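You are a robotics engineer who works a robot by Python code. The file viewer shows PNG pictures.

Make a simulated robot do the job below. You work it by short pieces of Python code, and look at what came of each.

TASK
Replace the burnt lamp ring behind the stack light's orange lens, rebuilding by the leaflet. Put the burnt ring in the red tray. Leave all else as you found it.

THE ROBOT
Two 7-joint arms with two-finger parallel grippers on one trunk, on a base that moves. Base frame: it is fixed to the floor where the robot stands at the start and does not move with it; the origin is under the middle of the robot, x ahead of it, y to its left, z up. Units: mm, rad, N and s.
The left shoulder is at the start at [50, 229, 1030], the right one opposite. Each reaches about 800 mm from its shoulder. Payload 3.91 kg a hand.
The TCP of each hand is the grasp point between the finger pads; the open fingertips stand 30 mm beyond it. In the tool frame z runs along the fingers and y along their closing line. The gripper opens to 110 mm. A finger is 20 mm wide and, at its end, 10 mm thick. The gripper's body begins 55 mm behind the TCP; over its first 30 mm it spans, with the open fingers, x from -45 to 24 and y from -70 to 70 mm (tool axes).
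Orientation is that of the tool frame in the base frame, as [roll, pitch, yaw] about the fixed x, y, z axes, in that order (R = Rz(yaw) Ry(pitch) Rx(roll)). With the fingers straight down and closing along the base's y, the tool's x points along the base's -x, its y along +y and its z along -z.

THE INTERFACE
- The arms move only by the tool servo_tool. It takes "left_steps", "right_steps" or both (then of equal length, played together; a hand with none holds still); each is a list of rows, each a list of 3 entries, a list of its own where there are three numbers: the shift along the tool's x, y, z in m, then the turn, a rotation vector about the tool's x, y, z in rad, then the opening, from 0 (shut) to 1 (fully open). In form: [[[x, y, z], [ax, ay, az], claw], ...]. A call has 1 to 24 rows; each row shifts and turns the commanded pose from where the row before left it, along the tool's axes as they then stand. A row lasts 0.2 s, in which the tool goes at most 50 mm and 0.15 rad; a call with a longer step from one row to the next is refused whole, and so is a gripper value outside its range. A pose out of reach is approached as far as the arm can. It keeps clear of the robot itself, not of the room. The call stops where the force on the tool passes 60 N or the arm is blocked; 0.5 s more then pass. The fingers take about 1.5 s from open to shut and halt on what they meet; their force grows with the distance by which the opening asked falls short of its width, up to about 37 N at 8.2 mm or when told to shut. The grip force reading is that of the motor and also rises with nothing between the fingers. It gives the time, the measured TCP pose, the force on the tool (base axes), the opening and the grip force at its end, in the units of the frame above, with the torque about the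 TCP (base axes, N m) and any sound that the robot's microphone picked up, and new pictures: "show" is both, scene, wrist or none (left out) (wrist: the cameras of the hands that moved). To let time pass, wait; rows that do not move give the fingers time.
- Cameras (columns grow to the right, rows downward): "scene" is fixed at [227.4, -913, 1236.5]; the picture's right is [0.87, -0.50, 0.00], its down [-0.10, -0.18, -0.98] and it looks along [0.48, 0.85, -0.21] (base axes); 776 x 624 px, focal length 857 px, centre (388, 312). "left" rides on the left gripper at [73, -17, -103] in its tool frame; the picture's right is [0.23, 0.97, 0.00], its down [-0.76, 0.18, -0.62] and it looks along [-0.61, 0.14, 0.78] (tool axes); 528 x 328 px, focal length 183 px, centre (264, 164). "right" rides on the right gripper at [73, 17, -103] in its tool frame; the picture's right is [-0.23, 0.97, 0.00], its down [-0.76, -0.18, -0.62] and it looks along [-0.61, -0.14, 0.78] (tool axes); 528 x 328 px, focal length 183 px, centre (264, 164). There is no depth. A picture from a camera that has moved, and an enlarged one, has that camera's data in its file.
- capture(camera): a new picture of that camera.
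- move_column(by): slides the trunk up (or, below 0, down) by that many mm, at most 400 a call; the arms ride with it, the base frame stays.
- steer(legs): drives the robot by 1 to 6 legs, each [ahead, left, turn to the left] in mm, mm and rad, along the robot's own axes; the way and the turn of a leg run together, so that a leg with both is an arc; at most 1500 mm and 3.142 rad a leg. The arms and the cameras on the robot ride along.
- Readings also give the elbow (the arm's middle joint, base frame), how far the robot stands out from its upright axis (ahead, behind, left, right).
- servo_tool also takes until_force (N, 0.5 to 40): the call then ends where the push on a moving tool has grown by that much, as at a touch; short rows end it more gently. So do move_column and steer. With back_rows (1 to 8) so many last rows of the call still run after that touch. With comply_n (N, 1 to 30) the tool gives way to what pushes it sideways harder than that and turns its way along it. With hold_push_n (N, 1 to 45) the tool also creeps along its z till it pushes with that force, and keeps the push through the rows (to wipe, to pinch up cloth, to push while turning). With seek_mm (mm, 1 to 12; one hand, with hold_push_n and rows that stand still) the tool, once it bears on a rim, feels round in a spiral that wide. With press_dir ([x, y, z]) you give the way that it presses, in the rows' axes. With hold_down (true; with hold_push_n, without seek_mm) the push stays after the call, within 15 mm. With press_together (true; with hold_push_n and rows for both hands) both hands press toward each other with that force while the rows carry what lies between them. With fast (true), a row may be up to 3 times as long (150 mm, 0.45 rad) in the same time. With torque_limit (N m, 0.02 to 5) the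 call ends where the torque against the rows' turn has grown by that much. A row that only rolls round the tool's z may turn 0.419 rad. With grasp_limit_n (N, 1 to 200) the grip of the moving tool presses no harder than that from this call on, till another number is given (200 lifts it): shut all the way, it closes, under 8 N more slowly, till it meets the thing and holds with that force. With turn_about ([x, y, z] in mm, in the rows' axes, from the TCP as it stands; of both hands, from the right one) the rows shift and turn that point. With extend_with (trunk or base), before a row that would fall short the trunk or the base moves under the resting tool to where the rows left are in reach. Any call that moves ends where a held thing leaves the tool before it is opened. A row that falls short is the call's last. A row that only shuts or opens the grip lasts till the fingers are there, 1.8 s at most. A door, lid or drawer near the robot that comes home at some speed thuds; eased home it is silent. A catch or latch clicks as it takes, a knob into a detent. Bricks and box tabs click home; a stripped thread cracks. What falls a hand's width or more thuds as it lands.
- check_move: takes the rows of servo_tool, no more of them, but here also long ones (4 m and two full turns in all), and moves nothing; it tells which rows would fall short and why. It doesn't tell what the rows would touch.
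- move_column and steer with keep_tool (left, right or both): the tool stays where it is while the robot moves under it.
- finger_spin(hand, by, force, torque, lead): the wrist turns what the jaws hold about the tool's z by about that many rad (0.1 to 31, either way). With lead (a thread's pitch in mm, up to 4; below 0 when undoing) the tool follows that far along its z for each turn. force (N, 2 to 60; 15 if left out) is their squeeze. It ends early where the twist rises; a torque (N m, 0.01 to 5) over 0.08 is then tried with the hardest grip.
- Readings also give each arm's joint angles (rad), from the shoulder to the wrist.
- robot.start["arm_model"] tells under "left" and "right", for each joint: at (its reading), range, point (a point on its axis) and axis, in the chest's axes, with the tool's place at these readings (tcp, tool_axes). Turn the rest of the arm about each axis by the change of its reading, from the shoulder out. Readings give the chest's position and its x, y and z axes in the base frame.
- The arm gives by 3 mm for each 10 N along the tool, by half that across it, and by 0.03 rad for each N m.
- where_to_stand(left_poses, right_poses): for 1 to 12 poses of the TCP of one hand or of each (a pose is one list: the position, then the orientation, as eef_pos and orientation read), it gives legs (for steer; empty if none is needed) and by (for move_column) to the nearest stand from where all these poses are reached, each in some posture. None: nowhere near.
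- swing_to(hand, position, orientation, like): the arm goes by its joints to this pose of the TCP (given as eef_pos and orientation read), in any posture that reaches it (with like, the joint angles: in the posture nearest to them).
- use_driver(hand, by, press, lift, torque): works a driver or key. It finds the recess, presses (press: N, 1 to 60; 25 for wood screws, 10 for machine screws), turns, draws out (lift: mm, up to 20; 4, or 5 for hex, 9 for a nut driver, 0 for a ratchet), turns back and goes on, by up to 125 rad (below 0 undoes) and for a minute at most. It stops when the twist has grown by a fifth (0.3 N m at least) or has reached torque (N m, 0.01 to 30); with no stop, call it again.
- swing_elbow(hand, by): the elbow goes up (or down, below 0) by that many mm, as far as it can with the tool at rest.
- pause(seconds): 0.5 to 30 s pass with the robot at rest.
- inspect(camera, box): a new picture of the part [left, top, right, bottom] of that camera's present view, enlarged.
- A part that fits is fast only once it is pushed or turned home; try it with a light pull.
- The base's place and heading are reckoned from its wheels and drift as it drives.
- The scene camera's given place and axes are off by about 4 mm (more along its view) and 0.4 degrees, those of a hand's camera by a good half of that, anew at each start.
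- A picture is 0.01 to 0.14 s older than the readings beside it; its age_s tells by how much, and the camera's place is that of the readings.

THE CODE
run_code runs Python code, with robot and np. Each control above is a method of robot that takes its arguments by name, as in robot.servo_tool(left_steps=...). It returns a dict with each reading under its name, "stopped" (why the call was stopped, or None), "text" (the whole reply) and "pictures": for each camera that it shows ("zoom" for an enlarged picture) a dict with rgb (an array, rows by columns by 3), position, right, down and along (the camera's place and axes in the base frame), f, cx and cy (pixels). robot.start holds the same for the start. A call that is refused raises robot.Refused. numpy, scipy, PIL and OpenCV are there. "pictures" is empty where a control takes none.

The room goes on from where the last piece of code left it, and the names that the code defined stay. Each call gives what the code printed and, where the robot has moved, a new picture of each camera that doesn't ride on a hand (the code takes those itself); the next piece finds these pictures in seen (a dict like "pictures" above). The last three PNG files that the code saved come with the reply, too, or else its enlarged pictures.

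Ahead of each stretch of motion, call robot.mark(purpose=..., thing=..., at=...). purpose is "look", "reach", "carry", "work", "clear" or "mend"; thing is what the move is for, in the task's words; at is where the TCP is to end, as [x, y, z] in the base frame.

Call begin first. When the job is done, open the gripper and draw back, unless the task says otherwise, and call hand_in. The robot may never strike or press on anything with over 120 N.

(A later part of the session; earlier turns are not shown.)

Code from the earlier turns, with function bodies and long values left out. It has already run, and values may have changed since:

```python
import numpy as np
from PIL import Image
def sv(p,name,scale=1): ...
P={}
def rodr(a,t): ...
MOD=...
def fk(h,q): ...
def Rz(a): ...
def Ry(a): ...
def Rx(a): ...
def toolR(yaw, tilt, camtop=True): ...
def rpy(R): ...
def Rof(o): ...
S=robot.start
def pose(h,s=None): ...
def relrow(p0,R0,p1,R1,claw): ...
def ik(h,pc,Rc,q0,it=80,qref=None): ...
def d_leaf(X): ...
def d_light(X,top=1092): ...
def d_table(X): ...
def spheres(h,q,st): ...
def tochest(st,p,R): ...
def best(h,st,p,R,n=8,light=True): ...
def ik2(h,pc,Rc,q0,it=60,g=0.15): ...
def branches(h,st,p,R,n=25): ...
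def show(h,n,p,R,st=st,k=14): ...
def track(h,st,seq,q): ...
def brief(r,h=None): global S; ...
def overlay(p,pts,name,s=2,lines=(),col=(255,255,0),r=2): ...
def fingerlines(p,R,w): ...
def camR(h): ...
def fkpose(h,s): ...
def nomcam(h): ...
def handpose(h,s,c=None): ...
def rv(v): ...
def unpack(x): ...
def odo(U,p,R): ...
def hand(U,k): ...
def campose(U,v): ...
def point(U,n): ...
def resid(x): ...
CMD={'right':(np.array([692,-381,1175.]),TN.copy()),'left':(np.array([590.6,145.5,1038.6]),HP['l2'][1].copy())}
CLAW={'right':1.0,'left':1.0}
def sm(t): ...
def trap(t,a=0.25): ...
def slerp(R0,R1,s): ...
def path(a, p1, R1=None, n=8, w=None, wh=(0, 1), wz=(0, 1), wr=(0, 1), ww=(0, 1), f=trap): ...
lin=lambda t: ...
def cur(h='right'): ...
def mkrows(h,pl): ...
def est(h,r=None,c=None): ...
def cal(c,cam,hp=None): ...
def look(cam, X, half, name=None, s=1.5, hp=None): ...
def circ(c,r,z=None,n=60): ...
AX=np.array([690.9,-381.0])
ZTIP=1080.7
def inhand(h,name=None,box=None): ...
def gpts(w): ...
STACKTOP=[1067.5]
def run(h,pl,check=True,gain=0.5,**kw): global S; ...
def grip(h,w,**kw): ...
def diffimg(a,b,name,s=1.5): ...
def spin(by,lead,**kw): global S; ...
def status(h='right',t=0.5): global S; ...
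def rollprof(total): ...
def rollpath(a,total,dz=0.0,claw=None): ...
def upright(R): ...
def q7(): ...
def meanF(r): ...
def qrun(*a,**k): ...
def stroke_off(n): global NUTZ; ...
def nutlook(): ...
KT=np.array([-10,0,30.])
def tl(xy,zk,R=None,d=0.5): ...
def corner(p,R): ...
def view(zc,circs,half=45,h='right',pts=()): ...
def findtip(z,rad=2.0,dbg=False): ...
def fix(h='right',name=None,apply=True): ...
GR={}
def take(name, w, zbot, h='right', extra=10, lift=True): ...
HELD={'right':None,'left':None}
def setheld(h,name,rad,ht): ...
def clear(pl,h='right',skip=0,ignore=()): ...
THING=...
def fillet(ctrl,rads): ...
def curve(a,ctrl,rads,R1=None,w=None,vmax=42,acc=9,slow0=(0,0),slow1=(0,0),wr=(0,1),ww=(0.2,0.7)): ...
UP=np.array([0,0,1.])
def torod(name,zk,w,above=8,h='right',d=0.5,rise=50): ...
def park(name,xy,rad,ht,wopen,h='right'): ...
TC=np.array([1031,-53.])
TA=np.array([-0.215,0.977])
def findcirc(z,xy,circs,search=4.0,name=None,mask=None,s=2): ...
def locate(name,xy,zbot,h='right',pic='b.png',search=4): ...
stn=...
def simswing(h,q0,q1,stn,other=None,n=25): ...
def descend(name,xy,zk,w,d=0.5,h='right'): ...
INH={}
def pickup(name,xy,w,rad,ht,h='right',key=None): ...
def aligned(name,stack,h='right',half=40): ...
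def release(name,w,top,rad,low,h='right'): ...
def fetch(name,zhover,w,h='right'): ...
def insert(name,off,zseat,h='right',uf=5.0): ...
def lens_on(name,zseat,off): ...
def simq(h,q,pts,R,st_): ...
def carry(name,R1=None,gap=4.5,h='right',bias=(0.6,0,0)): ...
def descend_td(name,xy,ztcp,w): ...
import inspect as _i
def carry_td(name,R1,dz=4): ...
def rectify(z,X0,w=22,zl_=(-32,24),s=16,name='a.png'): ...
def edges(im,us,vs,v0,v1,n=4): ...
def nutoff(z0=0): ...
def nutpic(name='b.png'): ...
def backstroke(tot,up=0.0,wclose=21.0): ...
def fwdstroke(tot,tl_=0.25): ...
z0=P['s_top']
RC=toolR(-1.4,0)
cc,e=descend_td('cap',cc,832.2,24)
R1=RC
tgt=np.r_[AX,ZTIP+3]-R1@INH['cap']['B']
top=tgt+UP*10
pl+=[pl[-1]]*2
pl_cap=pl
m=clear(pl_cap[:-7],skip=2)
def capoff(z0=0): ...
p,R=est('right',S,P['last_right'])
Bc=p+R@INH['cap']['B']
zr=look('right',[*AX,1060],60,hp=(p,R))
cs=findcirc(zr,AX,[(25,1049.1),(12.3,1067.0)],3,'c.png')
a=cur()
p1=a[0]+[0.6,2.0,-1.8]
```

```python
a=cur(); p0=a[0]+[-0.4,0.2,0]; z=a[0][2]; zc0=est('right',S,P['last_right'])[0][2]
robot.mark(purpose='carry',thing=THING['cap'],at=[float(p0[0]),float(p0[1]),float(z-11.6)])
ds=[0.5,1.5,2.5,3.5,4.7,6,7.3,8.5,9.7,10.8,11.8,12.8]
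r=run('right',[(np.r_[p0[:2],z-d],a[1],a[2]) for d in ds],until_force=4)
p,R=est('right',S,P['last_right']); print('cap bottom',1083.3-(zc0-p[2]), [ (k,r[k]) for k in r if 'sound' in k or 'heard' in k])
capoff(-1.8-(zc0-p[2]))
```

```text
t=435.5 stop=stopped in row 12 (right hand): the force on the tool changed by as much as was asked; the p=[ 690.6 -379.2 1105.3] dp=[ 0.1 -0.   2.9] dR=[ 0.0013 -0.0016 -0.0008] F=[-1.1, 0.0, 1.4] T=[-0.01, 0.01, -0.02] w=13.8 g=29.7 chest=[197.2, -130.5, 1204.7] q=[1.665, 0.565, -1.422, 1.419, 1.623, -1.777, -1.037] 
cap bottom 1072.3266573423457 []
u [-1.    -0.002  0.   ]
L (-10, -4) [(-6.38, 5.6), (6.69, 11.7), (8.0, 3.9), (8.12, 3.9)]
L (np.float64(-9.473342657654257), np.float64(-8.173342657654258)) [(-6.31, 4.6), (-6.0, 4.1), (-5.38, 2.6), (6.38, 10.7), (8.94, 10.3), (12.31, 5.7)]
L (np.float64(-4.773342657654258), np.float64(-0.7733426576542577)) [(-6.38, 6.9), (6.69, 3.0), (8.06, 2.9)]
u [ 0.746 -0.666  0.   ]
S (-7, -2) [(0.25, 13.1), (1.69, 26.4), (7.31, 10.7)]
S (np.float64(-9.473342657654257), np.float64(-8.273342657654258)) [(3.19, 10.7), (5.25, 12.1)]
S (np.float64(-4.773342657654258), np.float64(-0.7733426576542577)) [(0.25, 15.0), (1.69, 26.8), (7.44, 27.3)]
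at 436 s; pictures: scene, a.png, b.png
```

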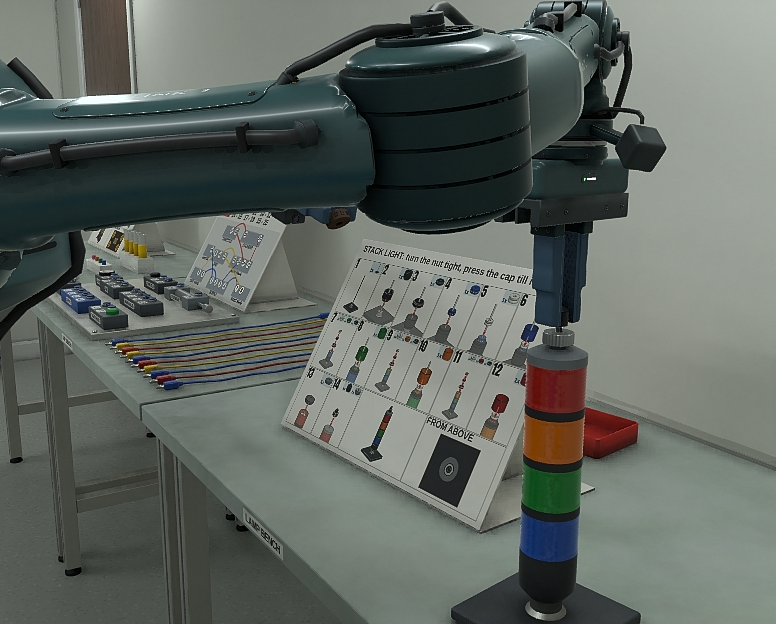

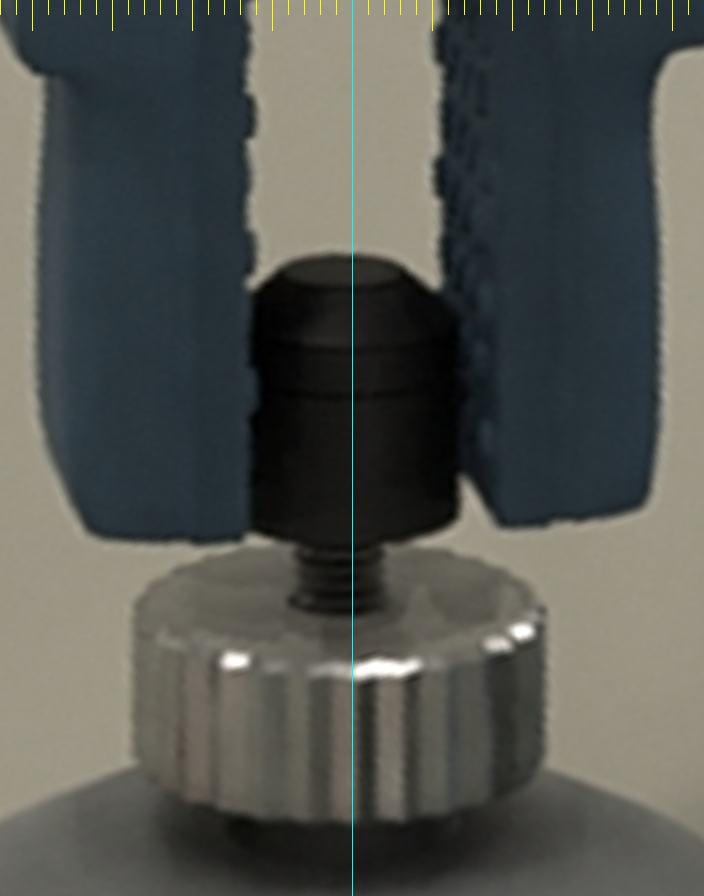

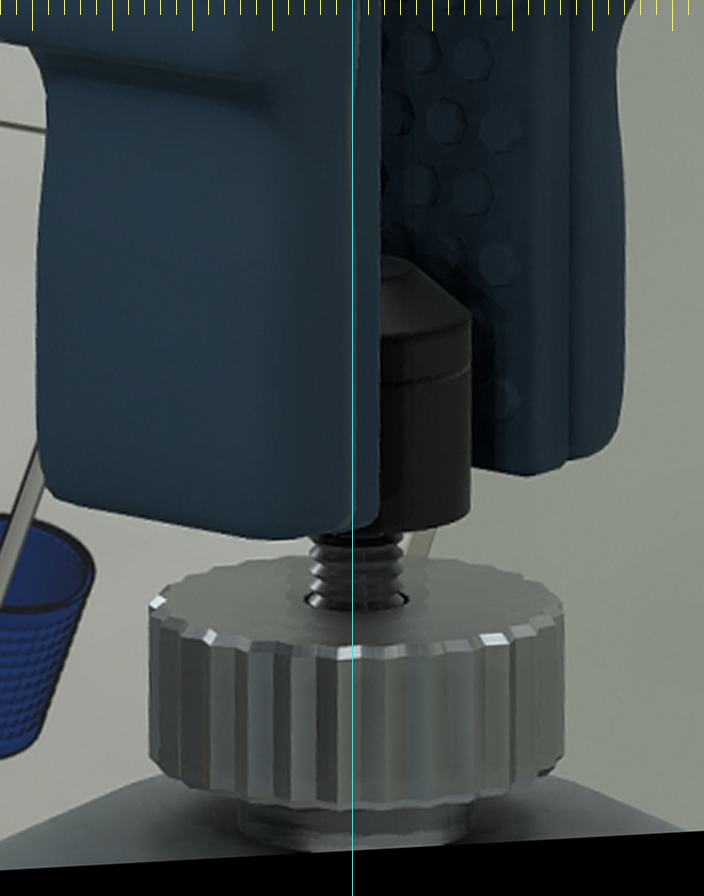

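```python
a=cur(); z=a[0][2]; p0=a[0]+[-0.05,-0.15,0]
robot.mark(purpose='work',thing=THING['cap'],at=[float(p0[0]),float(p0[1]),float(z-1)])
r=run('right',[(np.r_[p0[:2],z-d],a[1],a[2]) for d in (1,2,3,4,5,6,6,6)],until_force=16)
print(r['text'])
def capcmp():
    z1=robot.inspect(camera='scene',box=[500,295,610,395])['pictures']['zoom']
    A=np.asarray(z0['rgb']);B=np.asarray(z1['rgb']); H,W=A.shape[:2]
    ca=A[int(H*0.05):int(H*0.65),int(W*0.32):int(W*0.76)]; cb=B[int(H*0.05):int(H*0.65),int(W*0.32):int(W*0.76)]
    Image.fromarray(np.hstack([ca,cb])).resize((int(ca.shape[1]*2*2),int(ca.shape[0]*2)),Image.LANCZOS).save('a.png')
capcmp()
```

```text
t=437.3 stop= p=[ 690.4 -379.4 1103.6] dp=[-0.2 -0.1  4.3] dR=[-0.0001 -0.0052  0.0005] F=[2.0, -0.3, 10.8] T=[-0.04, -0.06, 0.03] w=13.8 g=29.2 chest=[196.8, -130.1, 1204.8] q=[1.66, 0.569, -1.421, 1.424, 1.616, -1.77, -1.037] {'right_mean force': [1.8, -0.86, 9.65], 'heard': 'snap'}
time: 437.3
left_eef_pos: [688.6, 44.9, 1134.3]
left_orientation: [3.126, -1.312, -1.385]
left_ft_force: [0.2, 0.4, -0.3]
left_mean force: [0.11, -0.18, -0.77]
left_ft_torque: [0.01, -0.01, 0.0]
left_width: 28.7
left_finger_force: 17.8
left_joint angles: [0.963, 1.388, -0.953, 1.848, -0.483, 0.866, -1.272]
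left_elbow: [397.5, 375.2, 1173.1]
right_eef_pos: [690.7, -379.9, 1102.6]
right_orientation: [-3.135, 0.002, -1.399]
right_ft_force: [2.0, -0.3, 10.8]
right_mean force: [1.8, -0.86, 9.65]
right_ft_torque: [-0.04, -0.06, 0.03]
right_width: 13.8
right_finger_force: 29.2
right_joint angles: [1.66, 0.569, -1.421, 1.424, 1.616, -1.77, -1.037]
right_elbow: [453.1, -554.1, 1232.8]
right joints allow a turn about the tool's z of: [4.014, -1.92]
trunk travel left (down, up): [-424.0, 79.0]
robot x, y, heading: [193.5, -129.2, -0.164]
stands out: [587.0, 295.0, 594.0, 446.0]
chest position: [196.8, -130.1, 1204.8]
chest axes: [[0.9873, -0.1587, 0.0006], [0.1587, 0.9873, -0.0003], [-0.0005, 0.0004, 1.0]]
heard: snap
at 437 s; pictures: scene, a.png
```

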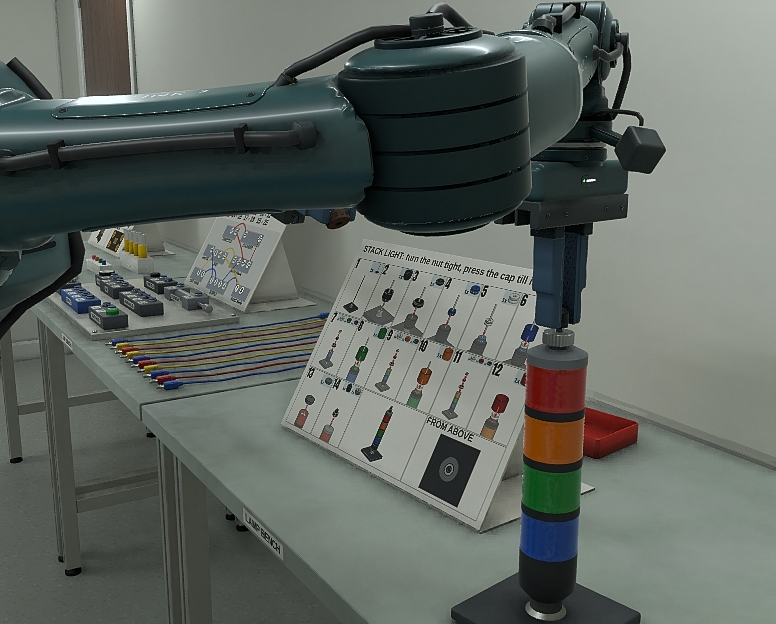

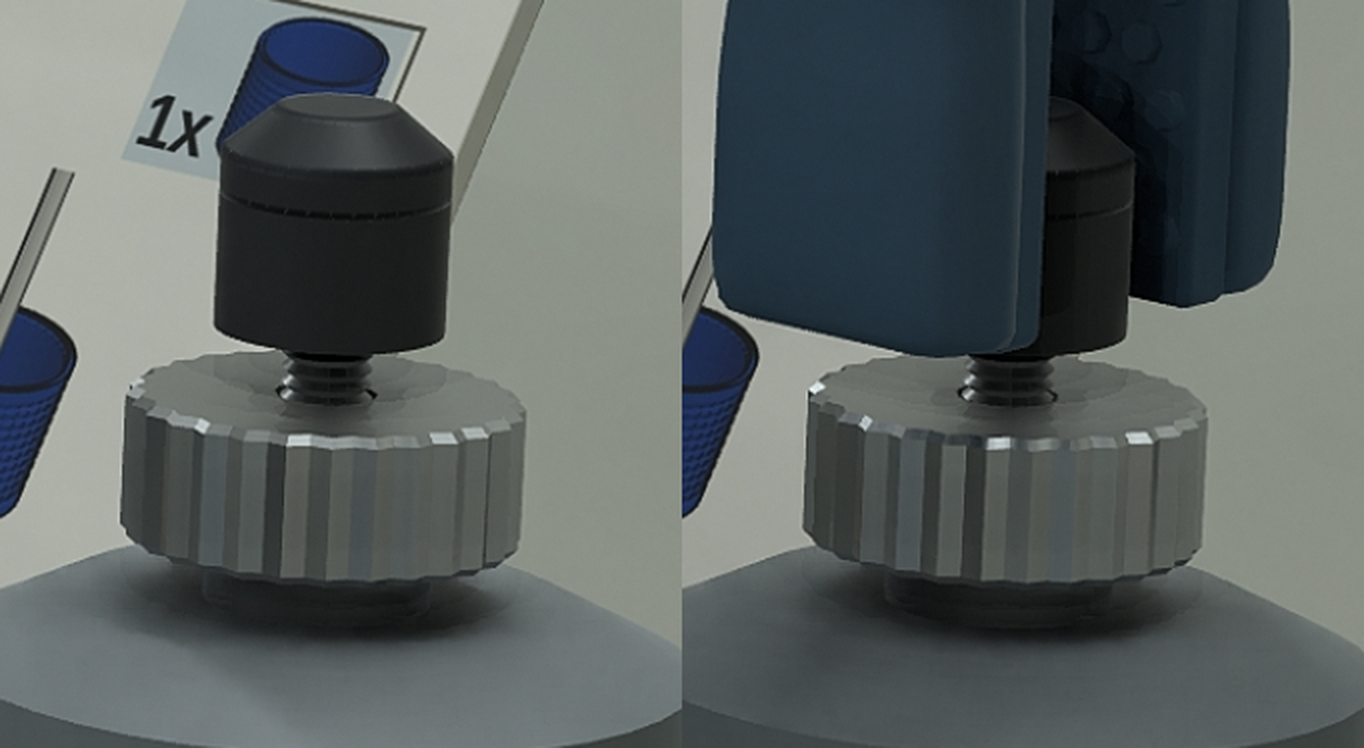

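```python
robot.mark(purpose='work',thing=THING['cap'],at=[float(AX[0]),float(AX[1]),1105.0])
a=cur()
r=run('right',[(a[0]+UP*d,a[1],a[2]) for d in (1.5,3,3,3,3)],check=False,gain=0.0)
for k in range(2):
    fz=r['right_mean force'][2]
    if fz<-1.6: break
    a=cur(); d=float(np.clip((fz+2.2)*0.33,0.4,1.6))
    r=run('right',[(a[0]+UP*d,a[1],a[2])]*4,check=False,gain=0.0)
capcmp()
```

```text
t=438.4 stop= p=[ 690.8 -379.8 1104.1] dp=[ 0.3 -0.5 -0.4] dR=[-0.0017 -0.0014 -0.0002] F=[2.3, -0.9, 3.8] T=[-0.07, -0.05, 0.01] w=13.8 g=29.4 chest=[197.2, -130.5, 1204.7] q=[1.662, 0.567, -1.421, 1.424, 1.616, -1.773, -1.035] {'right_mean force': [2.99, -1.46, 3.94]}
t=439.3 stop= p=[ 690.9 -380.  1104. ] dp=[ 0.4 -0.6 -2. ] dR=[-0.0009  0.0011 -0.0007] F=[2.3, -1.3, -0.1] T=[-0.08, -0.07, 0.03] w=13.8 g=29.1 chest=[197.5, -130.6, 1204.7] q=[1.662, 0.567, -1.421, 1.422, 1.618, -1.775, -1.035] {'right_mean force': [2.67, -0.93, 0.86]}
t=440.2 stop= p=[ 690.9 -380.  1104. ] dp=[ 0.4 -0.6 -3. ] dR=[-0.0009  0.0011 -0.0007] F=[2.6, -1.3, 0.9] T=[-0.08, -0.03, 0.02] w=13.8 g=29.4 chest=[197.5, -130.6, 1204.7] q=[1.662, 0.567, -1.421, 1.422, 1.618, -1.775, -1.035] {'right_mean force': [2.58, -1.28, 0.67]}
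at 440 s; pictures: scene, a.png
```

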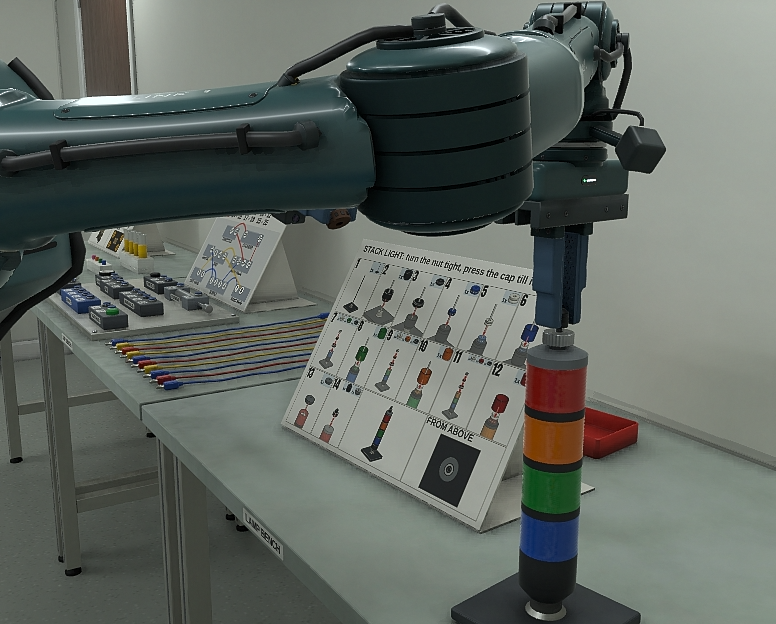

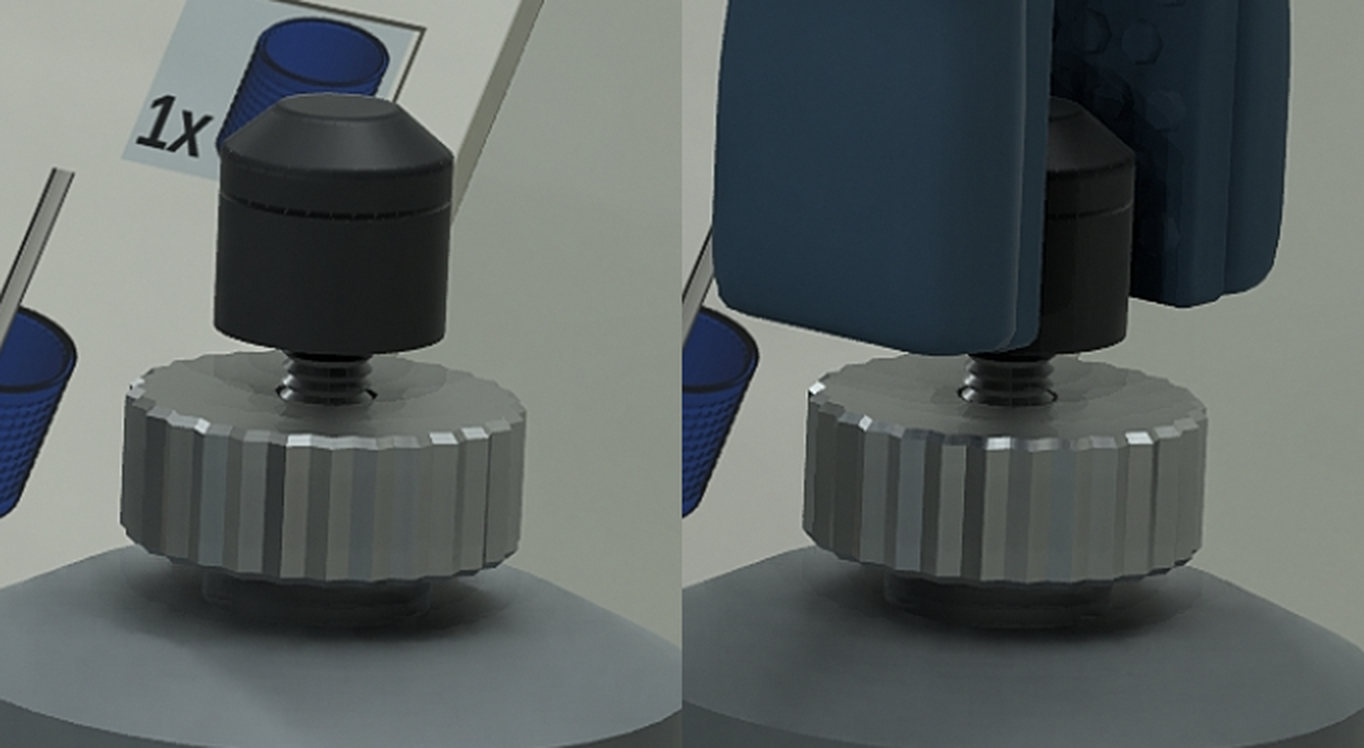

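```python
a=cur()
r=run('right',[(a[0]+np.array([0.25,-0.12,d]),a[1],a[2]) for d in (0.6,1.2,1.6,1.6,1.6,1.6)],check=False,gain=0.0,until_force=3.2)
capcmp()
```

```text
t=441.5 stop=stopped in row 4 (right hand): the force on the tool changed by as much as was asked; the  p=[ 691.  -379.9 1104.1] dp=[ 0.2 -0.4 -4.5] dR=[0.0002 0.0043 0.0003] F=[0.3, 0.1, -0.8] T=[-0.03, 0.0, 0.01] w=13.8 g=29.0 chest=[197.3, -130.5, 1204.8] q=[1.66, 0.565, -1.419, 1.419, 1.618, -1.777, -1.038]
at 441 s; pictures: scene, a.png
```

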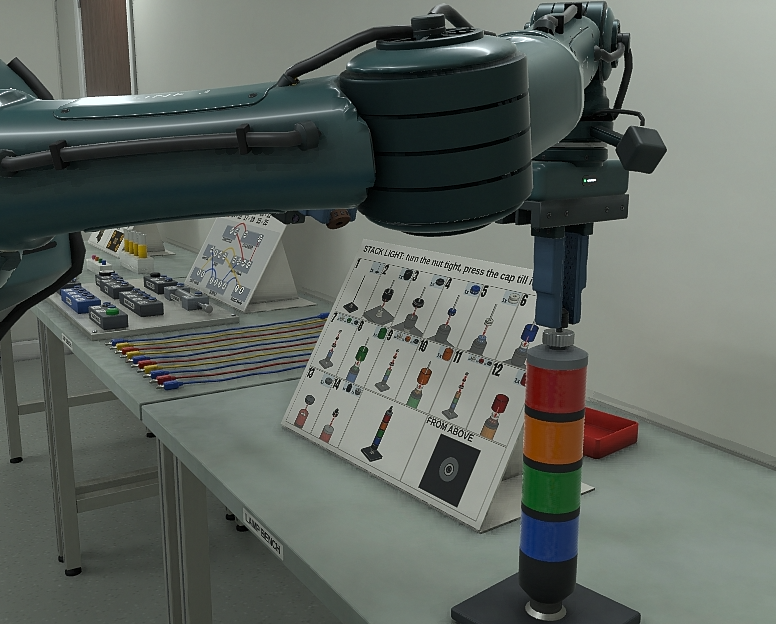

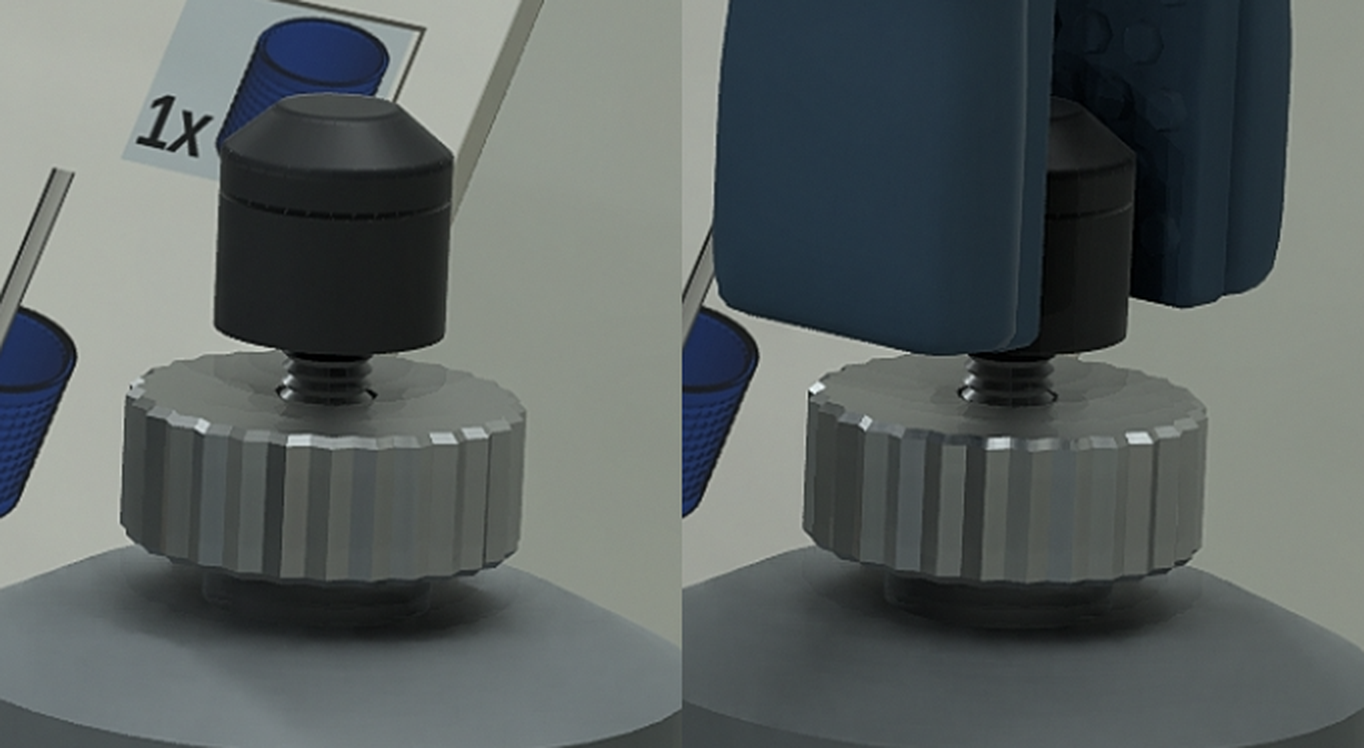

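```python
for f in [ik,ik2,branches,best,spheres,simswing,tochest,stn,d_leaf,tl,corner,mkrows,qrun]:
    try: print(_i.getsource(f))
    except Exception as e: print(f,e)
print(GR['burnt'], HELD['left'].mean(0), HELD['left'].min(0), HELD['left'].max(0), THING, cur('left'))
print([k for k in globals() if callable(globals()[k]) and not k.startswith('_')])
```

```text
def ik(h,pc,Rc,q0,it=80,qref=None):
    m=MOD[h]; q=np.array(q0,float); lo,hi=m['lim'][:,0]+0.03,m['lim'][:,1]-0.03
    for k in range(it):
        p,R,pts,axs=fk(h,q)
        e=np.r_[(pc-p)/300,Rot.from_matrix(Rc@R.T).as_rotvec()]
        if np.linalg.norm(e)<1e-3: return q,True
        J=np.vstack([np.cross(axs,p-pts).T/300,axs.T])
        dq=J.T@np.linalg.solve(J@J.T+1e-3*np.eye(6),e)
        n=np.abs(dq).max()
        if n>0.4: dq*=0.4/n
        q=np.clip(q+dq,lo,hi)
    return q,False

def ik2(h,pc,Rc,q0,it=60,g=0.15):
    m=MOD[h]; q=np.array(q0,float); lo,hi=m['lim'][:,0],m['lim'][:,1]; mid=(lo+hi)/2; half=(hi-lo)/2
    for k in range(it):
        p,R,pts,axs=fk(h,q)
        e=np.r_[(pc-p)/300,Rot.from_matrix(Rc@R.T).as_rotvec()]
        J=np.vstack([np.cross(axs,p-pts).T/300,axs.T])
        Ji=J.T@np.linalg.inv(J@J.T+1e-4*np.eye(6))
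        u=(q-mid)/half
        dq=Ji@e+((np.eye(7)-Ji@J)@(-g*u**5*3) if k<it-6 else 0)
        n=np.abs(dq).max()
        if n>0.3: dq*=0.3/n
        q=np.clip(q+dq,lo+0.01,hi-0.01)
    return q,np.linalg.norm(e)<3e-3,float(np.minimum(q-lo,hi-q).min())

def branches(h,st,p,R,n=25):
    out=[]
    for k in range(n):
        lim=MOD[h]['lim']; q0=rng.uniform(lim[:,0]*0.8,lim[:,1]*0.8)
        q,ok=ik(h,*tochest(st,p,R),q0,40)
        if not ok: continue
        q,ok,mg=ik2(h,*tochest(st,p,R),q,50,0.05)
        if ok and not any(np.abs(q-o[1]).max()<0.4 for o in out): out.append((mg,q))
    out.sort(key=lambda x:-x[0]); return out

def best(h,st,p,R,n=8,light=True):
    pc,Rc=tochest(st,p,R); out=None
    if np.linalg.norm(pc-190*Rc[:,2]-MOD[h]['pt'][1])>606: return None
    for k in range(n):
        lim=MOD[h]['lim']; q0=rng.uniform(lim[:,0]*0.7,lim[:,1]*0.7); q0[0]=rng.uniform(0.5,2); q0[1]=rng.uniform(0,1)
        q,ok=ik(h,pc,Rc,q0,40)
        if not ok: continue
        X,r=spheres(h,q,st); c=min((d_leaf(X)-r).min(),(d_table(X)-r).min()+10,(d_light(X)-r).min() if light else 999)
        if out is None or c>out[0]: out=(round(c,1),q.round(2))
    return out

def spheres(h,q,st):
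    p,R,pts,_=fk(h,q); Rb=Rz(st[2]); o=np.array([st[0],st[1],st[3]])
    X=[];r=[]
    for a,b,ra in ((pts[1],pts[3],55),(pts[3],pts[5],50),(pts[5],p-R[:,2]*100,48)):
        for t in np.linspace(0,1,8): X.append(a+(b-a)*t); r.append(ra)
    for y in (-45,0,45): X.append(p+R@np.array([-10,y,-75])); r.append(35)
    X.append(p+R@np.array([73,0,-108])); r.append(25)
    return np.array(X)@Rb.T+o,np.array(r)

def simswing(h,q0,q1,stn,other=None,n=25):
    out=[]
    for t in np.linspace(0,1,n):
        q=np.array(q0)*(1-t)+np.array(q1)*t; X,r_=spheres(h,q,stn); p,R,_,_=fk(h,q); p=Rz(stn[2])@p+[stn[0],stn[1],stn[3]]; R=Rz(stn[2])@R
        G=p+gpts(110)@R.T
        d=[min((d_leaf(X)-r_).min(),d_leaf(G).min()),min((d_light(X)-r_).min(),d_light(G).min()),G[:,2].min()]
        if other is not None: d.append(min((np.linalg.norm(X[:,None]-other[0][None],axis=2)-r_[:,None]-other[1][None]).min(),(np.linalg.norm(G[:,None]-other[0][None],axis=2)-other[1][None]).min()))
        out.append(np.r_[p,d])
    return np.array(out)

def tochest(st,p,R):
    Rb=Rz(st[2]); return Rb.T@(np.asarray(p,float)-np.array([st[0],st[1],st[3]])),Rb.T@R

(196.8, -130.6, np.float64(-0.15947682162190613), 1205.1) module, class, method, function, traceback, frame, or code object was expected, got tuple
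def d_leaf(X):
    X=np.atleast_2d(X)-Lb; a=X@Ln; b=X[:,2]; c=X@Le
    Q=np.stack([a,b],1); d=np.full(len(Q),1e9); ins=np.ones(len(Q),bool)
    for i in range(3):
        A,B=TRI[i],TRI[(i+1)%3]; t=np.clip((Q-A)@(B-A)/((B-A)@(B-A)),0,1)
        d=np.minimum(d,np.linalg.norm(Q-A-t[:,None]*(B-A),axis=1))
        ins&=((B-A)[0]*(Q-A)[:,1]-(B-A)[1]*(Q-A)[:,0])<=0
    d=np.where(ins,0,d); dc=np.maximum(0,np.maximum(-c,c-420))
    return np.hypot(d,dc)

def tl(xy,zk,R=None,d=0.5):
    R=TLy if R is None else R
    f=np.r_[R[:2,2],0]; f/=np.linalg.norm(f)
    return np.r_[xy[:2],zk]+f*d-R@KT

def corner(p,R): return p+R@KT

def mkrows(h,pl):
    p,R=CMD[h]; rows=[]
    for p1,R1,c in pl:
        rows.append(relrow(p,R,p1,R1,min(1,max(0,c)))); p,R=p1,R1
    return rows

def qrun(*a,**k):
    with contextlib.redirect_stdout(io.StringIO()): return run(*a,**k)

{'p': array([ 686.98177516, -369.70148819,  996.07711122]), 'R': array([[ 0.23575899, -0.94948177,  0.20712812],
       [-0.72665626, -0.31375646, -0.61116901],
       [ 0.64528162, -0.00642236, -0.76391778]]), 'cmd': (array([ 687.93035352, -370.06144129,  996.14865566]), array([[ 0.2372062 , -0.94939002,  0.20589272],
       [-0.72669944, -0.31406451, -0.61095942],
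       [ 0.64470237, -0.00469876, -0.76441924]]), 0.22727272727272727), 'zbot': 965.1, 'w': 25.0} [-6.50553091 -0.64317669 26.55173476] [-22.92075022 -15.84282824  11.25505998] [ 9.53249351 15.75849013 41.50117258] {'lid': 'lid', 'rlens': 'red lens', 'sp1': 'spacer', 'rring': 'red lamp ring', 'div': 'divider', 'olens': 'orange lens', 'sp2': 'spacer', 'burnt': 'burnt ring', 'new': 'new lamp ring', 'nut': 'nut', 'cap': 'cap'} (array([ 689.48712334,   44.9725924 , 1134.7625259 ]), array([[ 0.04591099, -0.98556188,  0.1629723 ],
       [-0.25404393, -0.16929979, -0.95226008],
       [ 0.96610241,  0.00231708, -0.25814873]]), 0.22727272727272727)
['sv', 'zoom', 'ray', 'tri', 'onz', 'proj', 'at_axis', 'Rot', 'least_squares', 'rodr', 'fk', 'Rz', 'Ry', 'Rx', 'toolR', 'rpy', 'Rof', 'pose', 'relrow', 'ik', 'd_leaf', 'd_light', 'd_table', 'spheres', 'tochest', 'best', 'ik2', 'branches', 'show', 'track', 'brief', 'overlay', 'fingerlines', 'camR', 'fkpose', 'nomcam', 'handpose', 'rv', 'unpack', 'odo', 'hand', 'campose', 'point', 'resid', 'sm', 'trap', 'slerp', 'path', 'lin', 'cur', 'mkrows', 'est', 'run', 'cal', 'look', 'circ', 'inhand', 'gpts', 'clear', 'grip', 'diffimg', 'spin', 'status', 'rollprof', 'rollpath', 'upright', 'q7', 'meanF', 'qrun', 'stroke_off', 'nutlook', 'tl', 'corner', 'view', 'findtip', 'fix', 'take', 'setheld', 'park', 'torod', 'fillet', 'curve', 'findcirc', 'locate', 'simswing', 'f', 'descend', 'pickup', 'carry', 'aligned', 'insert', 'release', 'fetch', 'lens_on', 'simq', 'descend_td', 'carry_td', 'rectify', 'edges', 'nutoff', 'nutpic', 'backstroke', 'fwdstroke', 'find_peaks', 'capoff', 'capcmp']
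at 441 s; pictures: none, as the robot has not moved
```

```python
cl=robot.capture(camera='left')['pictures']['left']; sv(cl,'a.png',2.4)
print(robot.start['stands out'], robot.start['right_eef_pos'], robot.start['right_elbow'], robot.start['right_joint angles'], robot.start['chest position'])
print(MOD['left']['lim'].round(2)); print(KT, TC, TA)
R40=toolR(-1.355,np.radians(40))
for st in [(340,0,-1.3,1270),(350,0,-1.3,1270),(350,20,-1.2,1270),(350,40,-1.1,1270),(350,-30,-1.3,1270),(350,30,-1.4,1270),(360,0,-1.3,1250)]:
    pt=tl(TC+TA*(-20),806,R40)
    b=[best('left',st,pt,R40,n=12) for _ in range(2)]; b=[x for x in b if x is not None]
    print(st,pt.round(0),max(b,key=lambda x:x[0]) if b else None)
```

```text
[528.0, 295.0, 295.0, 506.0] [314.6, -436.4, 1212.2] [51.7, -436.9, 1262.4] [0.084, 2.393, 0.281, 1.346, 2.375, -2.011, 0.052] [-0.0, -0.1, 1029.2]
[[-1.15  2.97]
 [-0.4   2.57]
 [-2.57  2.57]
 [ 0.03  2.51]
 [-2.86  2.86]
 [-2.01  2.01]
 [-3.    3.  ]]
[-10.   0.  30.] [1031.  -53.] [-0.215  0.977]
(340, 0, -1.3, 1270) [1033.  -62.  835.] (np.float64(45.3), array([ 1.2 ,  1.56, -2.54,  1.22,  0.94,  0.59, -2.47]))
(350, 0, -1.3, 1270) [1033.  -62.  835.] (np.float64(45.3), array([ 0.17,  1.58, -1.51,  1.27,  0.97,  0.57, -2.52]))
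(350, 20, -1.2, 1270) [1033.  -62.  835.] (np.float64(45.3), array([ 0.31,  1.51, -1.38,  1.27, -2.62, -0.38,  0.93]))
(350, 40, -1.1, 1270) [1033.  -62.  835.] (np.float64(45.4), array([ 1.13,  1.36, -2.15,  1.24, -2.71, -0.33,  1.06]))
(350, -30, -1.3, 1270) [1033.  -62.  835.] (np.float64(45.3), array([ 0.8 ,  1.59, -2.21,  1.25,  1.01,  0.65, -2.55]))
(350, 30, -1.4, 1270) [1033.  -62.  835.] (np.float64(45.3), array([ 2.32,  1.53,  2.46,  1.28, -1.91, -0.67,  0.52]))
(360, 0, -1.3, 1250) [1033.  -62.  835.] (np.float64(45.3), array([ 0.15,  1.66, -1.48,  1.39,  1.03,  0.55, -2.58]))
at 441 s; pictures: a.png
```

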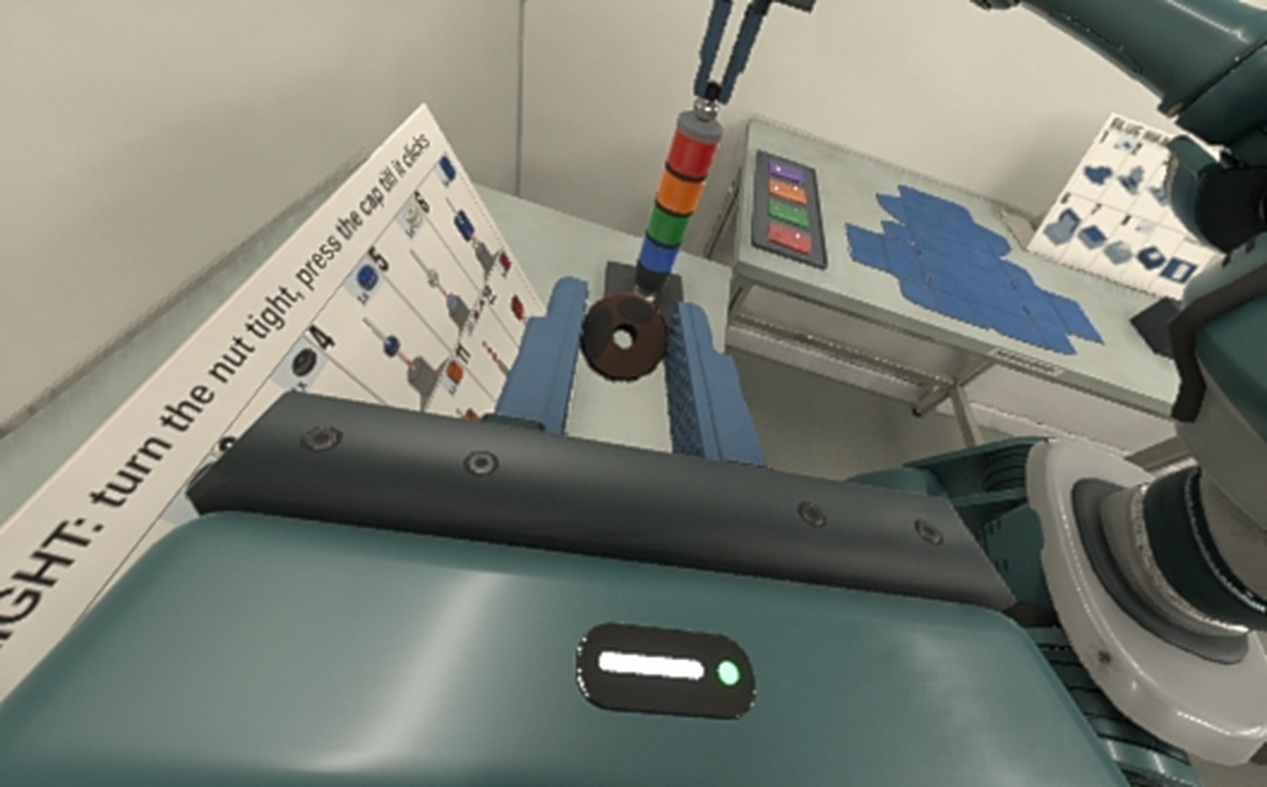

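```python
def stnow():
    ax=np.array(S['chest axes']); cp=S['chest position']; return (cp[0],cp[1],float(np.arctan2(ax[0][1],ax[0][0])),cp[2])
st0=stnow(); print(st0)
def toworld(st,pc,Rc): return Rz(st[2])@pc+np.array([st[0],st[1],st[3]]),Rz(st[2])@Rc
def linkclear(h,q,st):
    X,r_=spheres(h,q,st); d=d_leaf(X)-r_; p,R,pts,_=fk(h,q); p,R=toworld(st,p,R); G=p+gpts(40)@R.T
    return np.array([d[:8].min(),d[8:16].min(),d[16:24].min(),d[24:].min(),d_leaf(G).min(),G[:,0].max(),(Rz(st[2])@pts[3])[2]+st[3]]).round(0)
def simpath(h,q,st,poses,n=12):
    q=np.array(q,float); out=[]
    for (pa,Ra),(pb,Rb) in zip(poses[:-1],poses[1:]):
        worst=np.full(5,1e9)
        for i in range(1,n+1):
            q,ok=ik(h,*tochest(st,pa+(pb-pa)*i/n,slerp(Ra,Rb,i/n)),q,15); lc=linkclear(h,q,st); worst=np.minimum(worst,lc[:5])
        print('   ',pb.round(0),ok,q.round(2),'worst',worst,'end',lc)
    return q
qL=S['left_joint angles']; aL=cur('left')
for st,yaw,tilt in [((345,0,-1.3,1270),-1.355,40),((350,30,-1.15,1270),-1.355,40),((350,40,-1.0,1270),-1.355,40),((350,60,-1.1,1260),-1.355,40),((350,30,-1.15,1270),-1.2,36)]:
    Rt=toolR(yaw,np.radians(tilt)); pt=tl(TC+TA*(-12),806,Rt)
    pw=np.r_[pt[:2]+[-70,25],1190]; 
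    pc,Rc=tochest(st,pw,Rt); print(st,'chest',pc.round(0))
    q=simpath('left',qL,st0,[aL[:2],toworld(st0,pc,Rc)])
    q=simpath('left',q,st,[(pw,Rt),(np.r_[pt[:2],1120],Rt),(np.r_[pt[:2],950],Rt),(pt,Rt)])
```

```text
(197.3, -130.5, -0.15947682162190613, 1204.8)
(345, 0, -1.3, 1270) chest [193. 586. -80.]
    [ 481.  417. 1125.] False [ 0.86  2.54 -1.36  1.98 -0.39  0.74 -1.12] worst [450. 196. 169. 133. 131.] end [ 504.  487.  407.  394.  328.  530. 1367.]
    [1031.  -54. 1120.] True [ 0.89  2.29 -1.46  1.72 -0.46  0.68 -1.16] worst [260. 197. 150. 113. 100.] end [ 260.  197.  150.  113.  107. 1091. 1390.]
    [1031.  -54.  950.] True [ 1.29  2.02 -2.06  1.55 -0.35  0.45 -1.5 ] worst [175.  82.  93.  59.  69.] end [ 175.   82.   93.   59.   69. 1091. 1294.]
    [1031.  -54.  835.] False [ 1.21  1.58 -2.54  1.25  0.95  0.58 -2.5 ] worst [119.  46.  80.  46.  55.] end [ 134.   48.   80.   46.   55. 1093. 1252.]
(350, 30, -1.15, 1270) chest [303. 534. -80.]
    [ 582.  348. 1125.] True [ 0.72  2.37 -1.07  2.01 -0.55  0.65 -0.85] worst [438. 186. 162. 126. 124.] end [ 504.  403.  322.  315.  245.  618. 1369.]
    [1031.  -54. 1120.] True [ 0.63  2.07 -1.09  1.73 -0.61  0.6  -0.92] worst [246. 197. 150. 113. 107.] end [ 246.  197.  150.  113.  107. 1091. 1383.]
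    [1031.  -54.  950.] True [ 0.83  1.75 -1.58  1.57 -0.39  0.34 -1.34] worst [174.  89.  93.  59.  69.] end [ 174.   89.   93.   59.   69. 1091. 1295.]
    [1031.  -54.  835.] True [ 0.85  1.46 -1.89  1.27  0.47  0.36 -2.16] worst [114.  48.  79.  45.  54.] end [ 114.   48.   79.   45.   54. 1091. 1230.]
(350, 40, -1.0, 1270) chest [388. 477. -80.]
    [ 656.  279. 1125.] True [ 0.77  2.02 -0.83  1.96 -1.    0.79 -0.44] worst [428. 179. 157. 121. 118.] end [ 504.  319.  236.  227.  158.  695. 1302.]
    [1031.  -54. 1120.] True [ 0.67  1.74 -0.82  1.67 -1.1   0.79 -0.55] worst [194. 184. 150. 113. 106.] end [ 194.  184.  150.  113.  107. 1091. 1309.]
    [1031.  -54.  950.] True [ 0.53  1.52 -1.06  1.51 -0.99  0.45 -0.84] worst [133.  80.  93.  59.  69.] end [ 133.   80.   93.   59.   69. 1091. 1248.]
    [1031.  -54.  835.] True [ 0.39  1.25 -1.02  1.2  -0.79  0.39 -1.21] worst [50. 19. 79. 45. 54.] end [  50.   19.   79.   45.   54. 1091. 1169.]
(350, 60, -1.1, 1260) chest [356. 504. -70.]
    [ 629.  311. 1135.] True [ 0.71  2.21 -0.88  1.98 -0.8   0.7  -0.55] worst [433. 183. 159. 123. 121.] end [ 504.  357.  274.  268.  199.  667. 1343.]
    [1031.  -54. 1120.] True [ 0.59  1.93 -0.88  1.71 -0.89  0.67 -0.65] worst [215. 195. 150. 113. 107.] end [ 215.  195.  150.  113.  107. 1091. 1344.]
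    [1031.  -54.  950.] True [ 0.57  1.65 -1.2   1.56 -0.76  0.36 -0.96] worst [151.  86.  93.  59.  69.] end [ 151.   86.   93.   59.   69. 1091. 1270.]
    [1031.  -54.  835.] True [ 0.43  1.39 -1.22  1.28 -0.36  0.3  -1.47] worst [78. 36. 79. 45. 54.] end [  78.   36.   79.   45.   54. 1091. 1194.]
(350, 30, -1.15, 1270) chest [305. 532. -80.]
    [ 583.  346. 1125.] True [ 0.6   2.43 -1.    2.06 -0.65  0.57 -0.58] worst [439. 188. 163. 127. 124.] end [ 504.  393.  316.  305.  240.  615. 1395.]
    [1030.  -56. 1120.] True [ 0.46  2.13 -0.98  1.8  -0.72  0.5  -0.63] worst [260. 194. 146. 111. 103.] end [ 260.  194.  146.  111.  103. 1086. 1410.]
    [1030.  -56.  950.] True [ 0.46  1.78 -1.25  1.65 -0.75  0.21 -0.81] worst [189.  80.  82.  51.  58.] end [ 189.   80.   82.   51.   58. 1086. 1313.]
    [1030.  -56.  836.] True [ 0.52  1.49 -1.48  1.37  0.07  0.15 -1.69] worst [115.  39.  68.  37.  43.] end [ 115.   39.   68.   37.   43. 1086. 1231.]
at 441 s; pictures: none, as the robot has not moved
```

```python
STG=(350,30,-1.15,1270); R40=toolR(-1.355,np.radians(40)); pt=tl(TC+TA*(-12),806,R40)
pw=np.r_[pt[:2]+[-50,18],1190]; pc,Rc=tochest(STG,pw,R40); st0=stnow(); pL1,RL1=toworld(st0,pc,Rc)
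HELD['right']=None; STACKTOP[0]=1053
a0=cur(); a=(a0[0],a0[1],28/110.)
pR1=np.array([545.,-415,1160])
plR=curve(a,[np.r_[a[0][:2],1142],pR1],[(14,25)],vmax=30,acc=6,slow0=(16,8))
plL=path(cur('left'),pL1,RL1,n=len(plR))
plR=[a]+plR; plL=[cur('left')]+plL
print(len(plR),pL1.round(0),[p.round(0).tolist() for p,_,_ in plR])
rowsR,rowsL=mkrows('right',plR),mkrows('left',plL)
print(max(np.linalg.norm(x[0]) for x in rowsL),max(np.linalg.norm(x[1]) for x in rowsL))
clear(plL,'left')
print(robot.check_move(left_steps=rowsL,right_steps=rowsR)['text'])
```

```text
14 [ 598.  361. 1125.] [[691.0, -380.0, 1104.0], [691.0, -380.0, 1108.0], [691.0, -380.0, 1116.0], [691.0, -380.0, 1125.0], [687.0, -381.0, 1137.0], [671.0, -385.0, 1144.0], [647.0, -391.0, 1147.0], [621.0, -397.0, 1151.0], [598.0, -402.0, 1153.0], [580.0, -407.0, 1156.0], [566.0, -410.0, 1157.0], [555.0, -413.0, 1159.0], [548.0, -414.0, 1160.0], [545.0, -415.0, 1160.0]]
0.03377383822504602 0.12187336504102955
clearance {'light': 368.0, 'leaf': 116.0, 'table': 293.7, 'parts': 1000000000.0}
every row is in reach
at 441 s; pictures: scene
```

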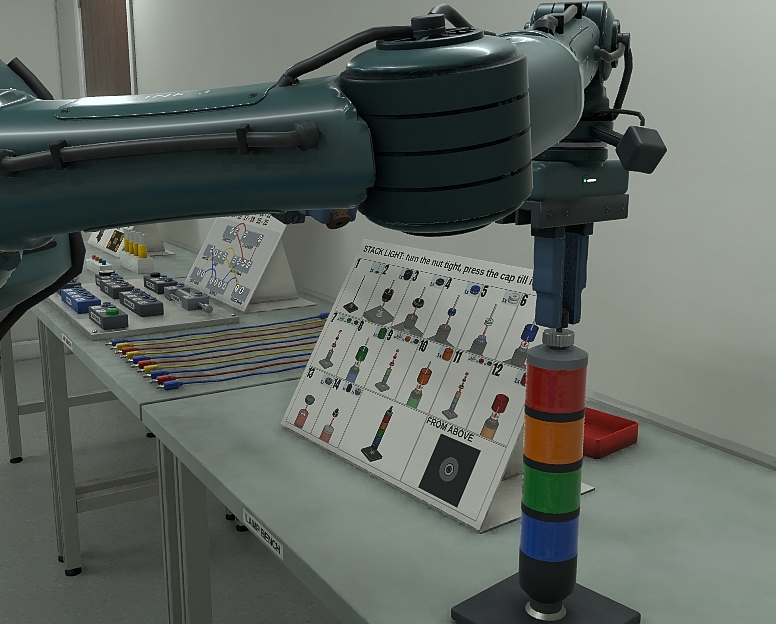

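```python
robot.mark(purpose='clear',thing=THING['cap'],at=list(map(float,pR1)))
r=grip('right',28,gain=0.0); assert r['right_width']>24
def run2(plL,plR,**kw):
    global S
    r=robot.servo_tool(left_steps=mkrows('left',plL),right_steps=mkrows('right',plR),**kw); S=r
    sync(plL[-1][2],plR[-1][2]); return r
def sync(cl=None,cr=None):
    for h,c_ in (('left',cl),('right',cr)):
        c=robot.capture(camera=h)['pictures'][h]; P['last_'+h]=c; p,R=est(h,S,c); CMD[h]=(p,R)
        if c_ is not None: CLAW[h]=c_
        print(h,p.round(1),np.round(rpy(R),3),S[h+'_joint angles'],'elbow',S[h+'_elbow'],'w',S[h+'_width'],S[h+'_finger_force'],'F',S[h+'_ft_force'])
    print('t',S['time'],S['stopped'],S['chest position'],S['robot x, y, heading'],S['stands out'],S.get('heard'))
r=run2(plL[1:],plR[1:])
capcmp()
diffimg(P['base0'],look('scene',[650,-380,812],60),'b.png',1)
```

```text
t=442.0 stop= p=[ 690.9 -379.9 1104.2] dp=[-0.   0.   0.1] dR=[-0.0004 -0.0001 -0.0003] F=[0.3, 0.0, 0.1] T=[0.02, 0.0, 0.01] w=28.2 g=0.1 chest=[197.2, -130.5, 1204.7] q=[1.66, 0.565, -1.419, 1.419, 1.618, -1.777, -1.038] {'right_mean force': [-0.07, -0.04, 0.0]}
left [ 598.6  360.3 1125.2] [ 3.14  -0.697 -0.363] [0.717, 2.311, -1.038, 1.925, -0.588, 0.691, -0.82] elbow [201.3, 344.9, 1357.5] w 28.7 17.9 F [0.2, 0.2, 0.9]
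right [ 545.  -415.7 1159.9] [-3.141e+00  3.000e-03 -1.398e+00] [1.881, 0.955, -1.445, 1.976, 1.897, -1.84, -0.826] elbow [354.6, -630.8, 1264.9] w 28.2 0.1 F [-0.1, -0.1, 0.5]
t 445.1 None [198.2, -130.8, 1201.4] [193.4, -129.2, -0.164] [449.0, 295.0, 626.0, 534.0] None
at 445 s; pictures: scene, a.png, b.png
```

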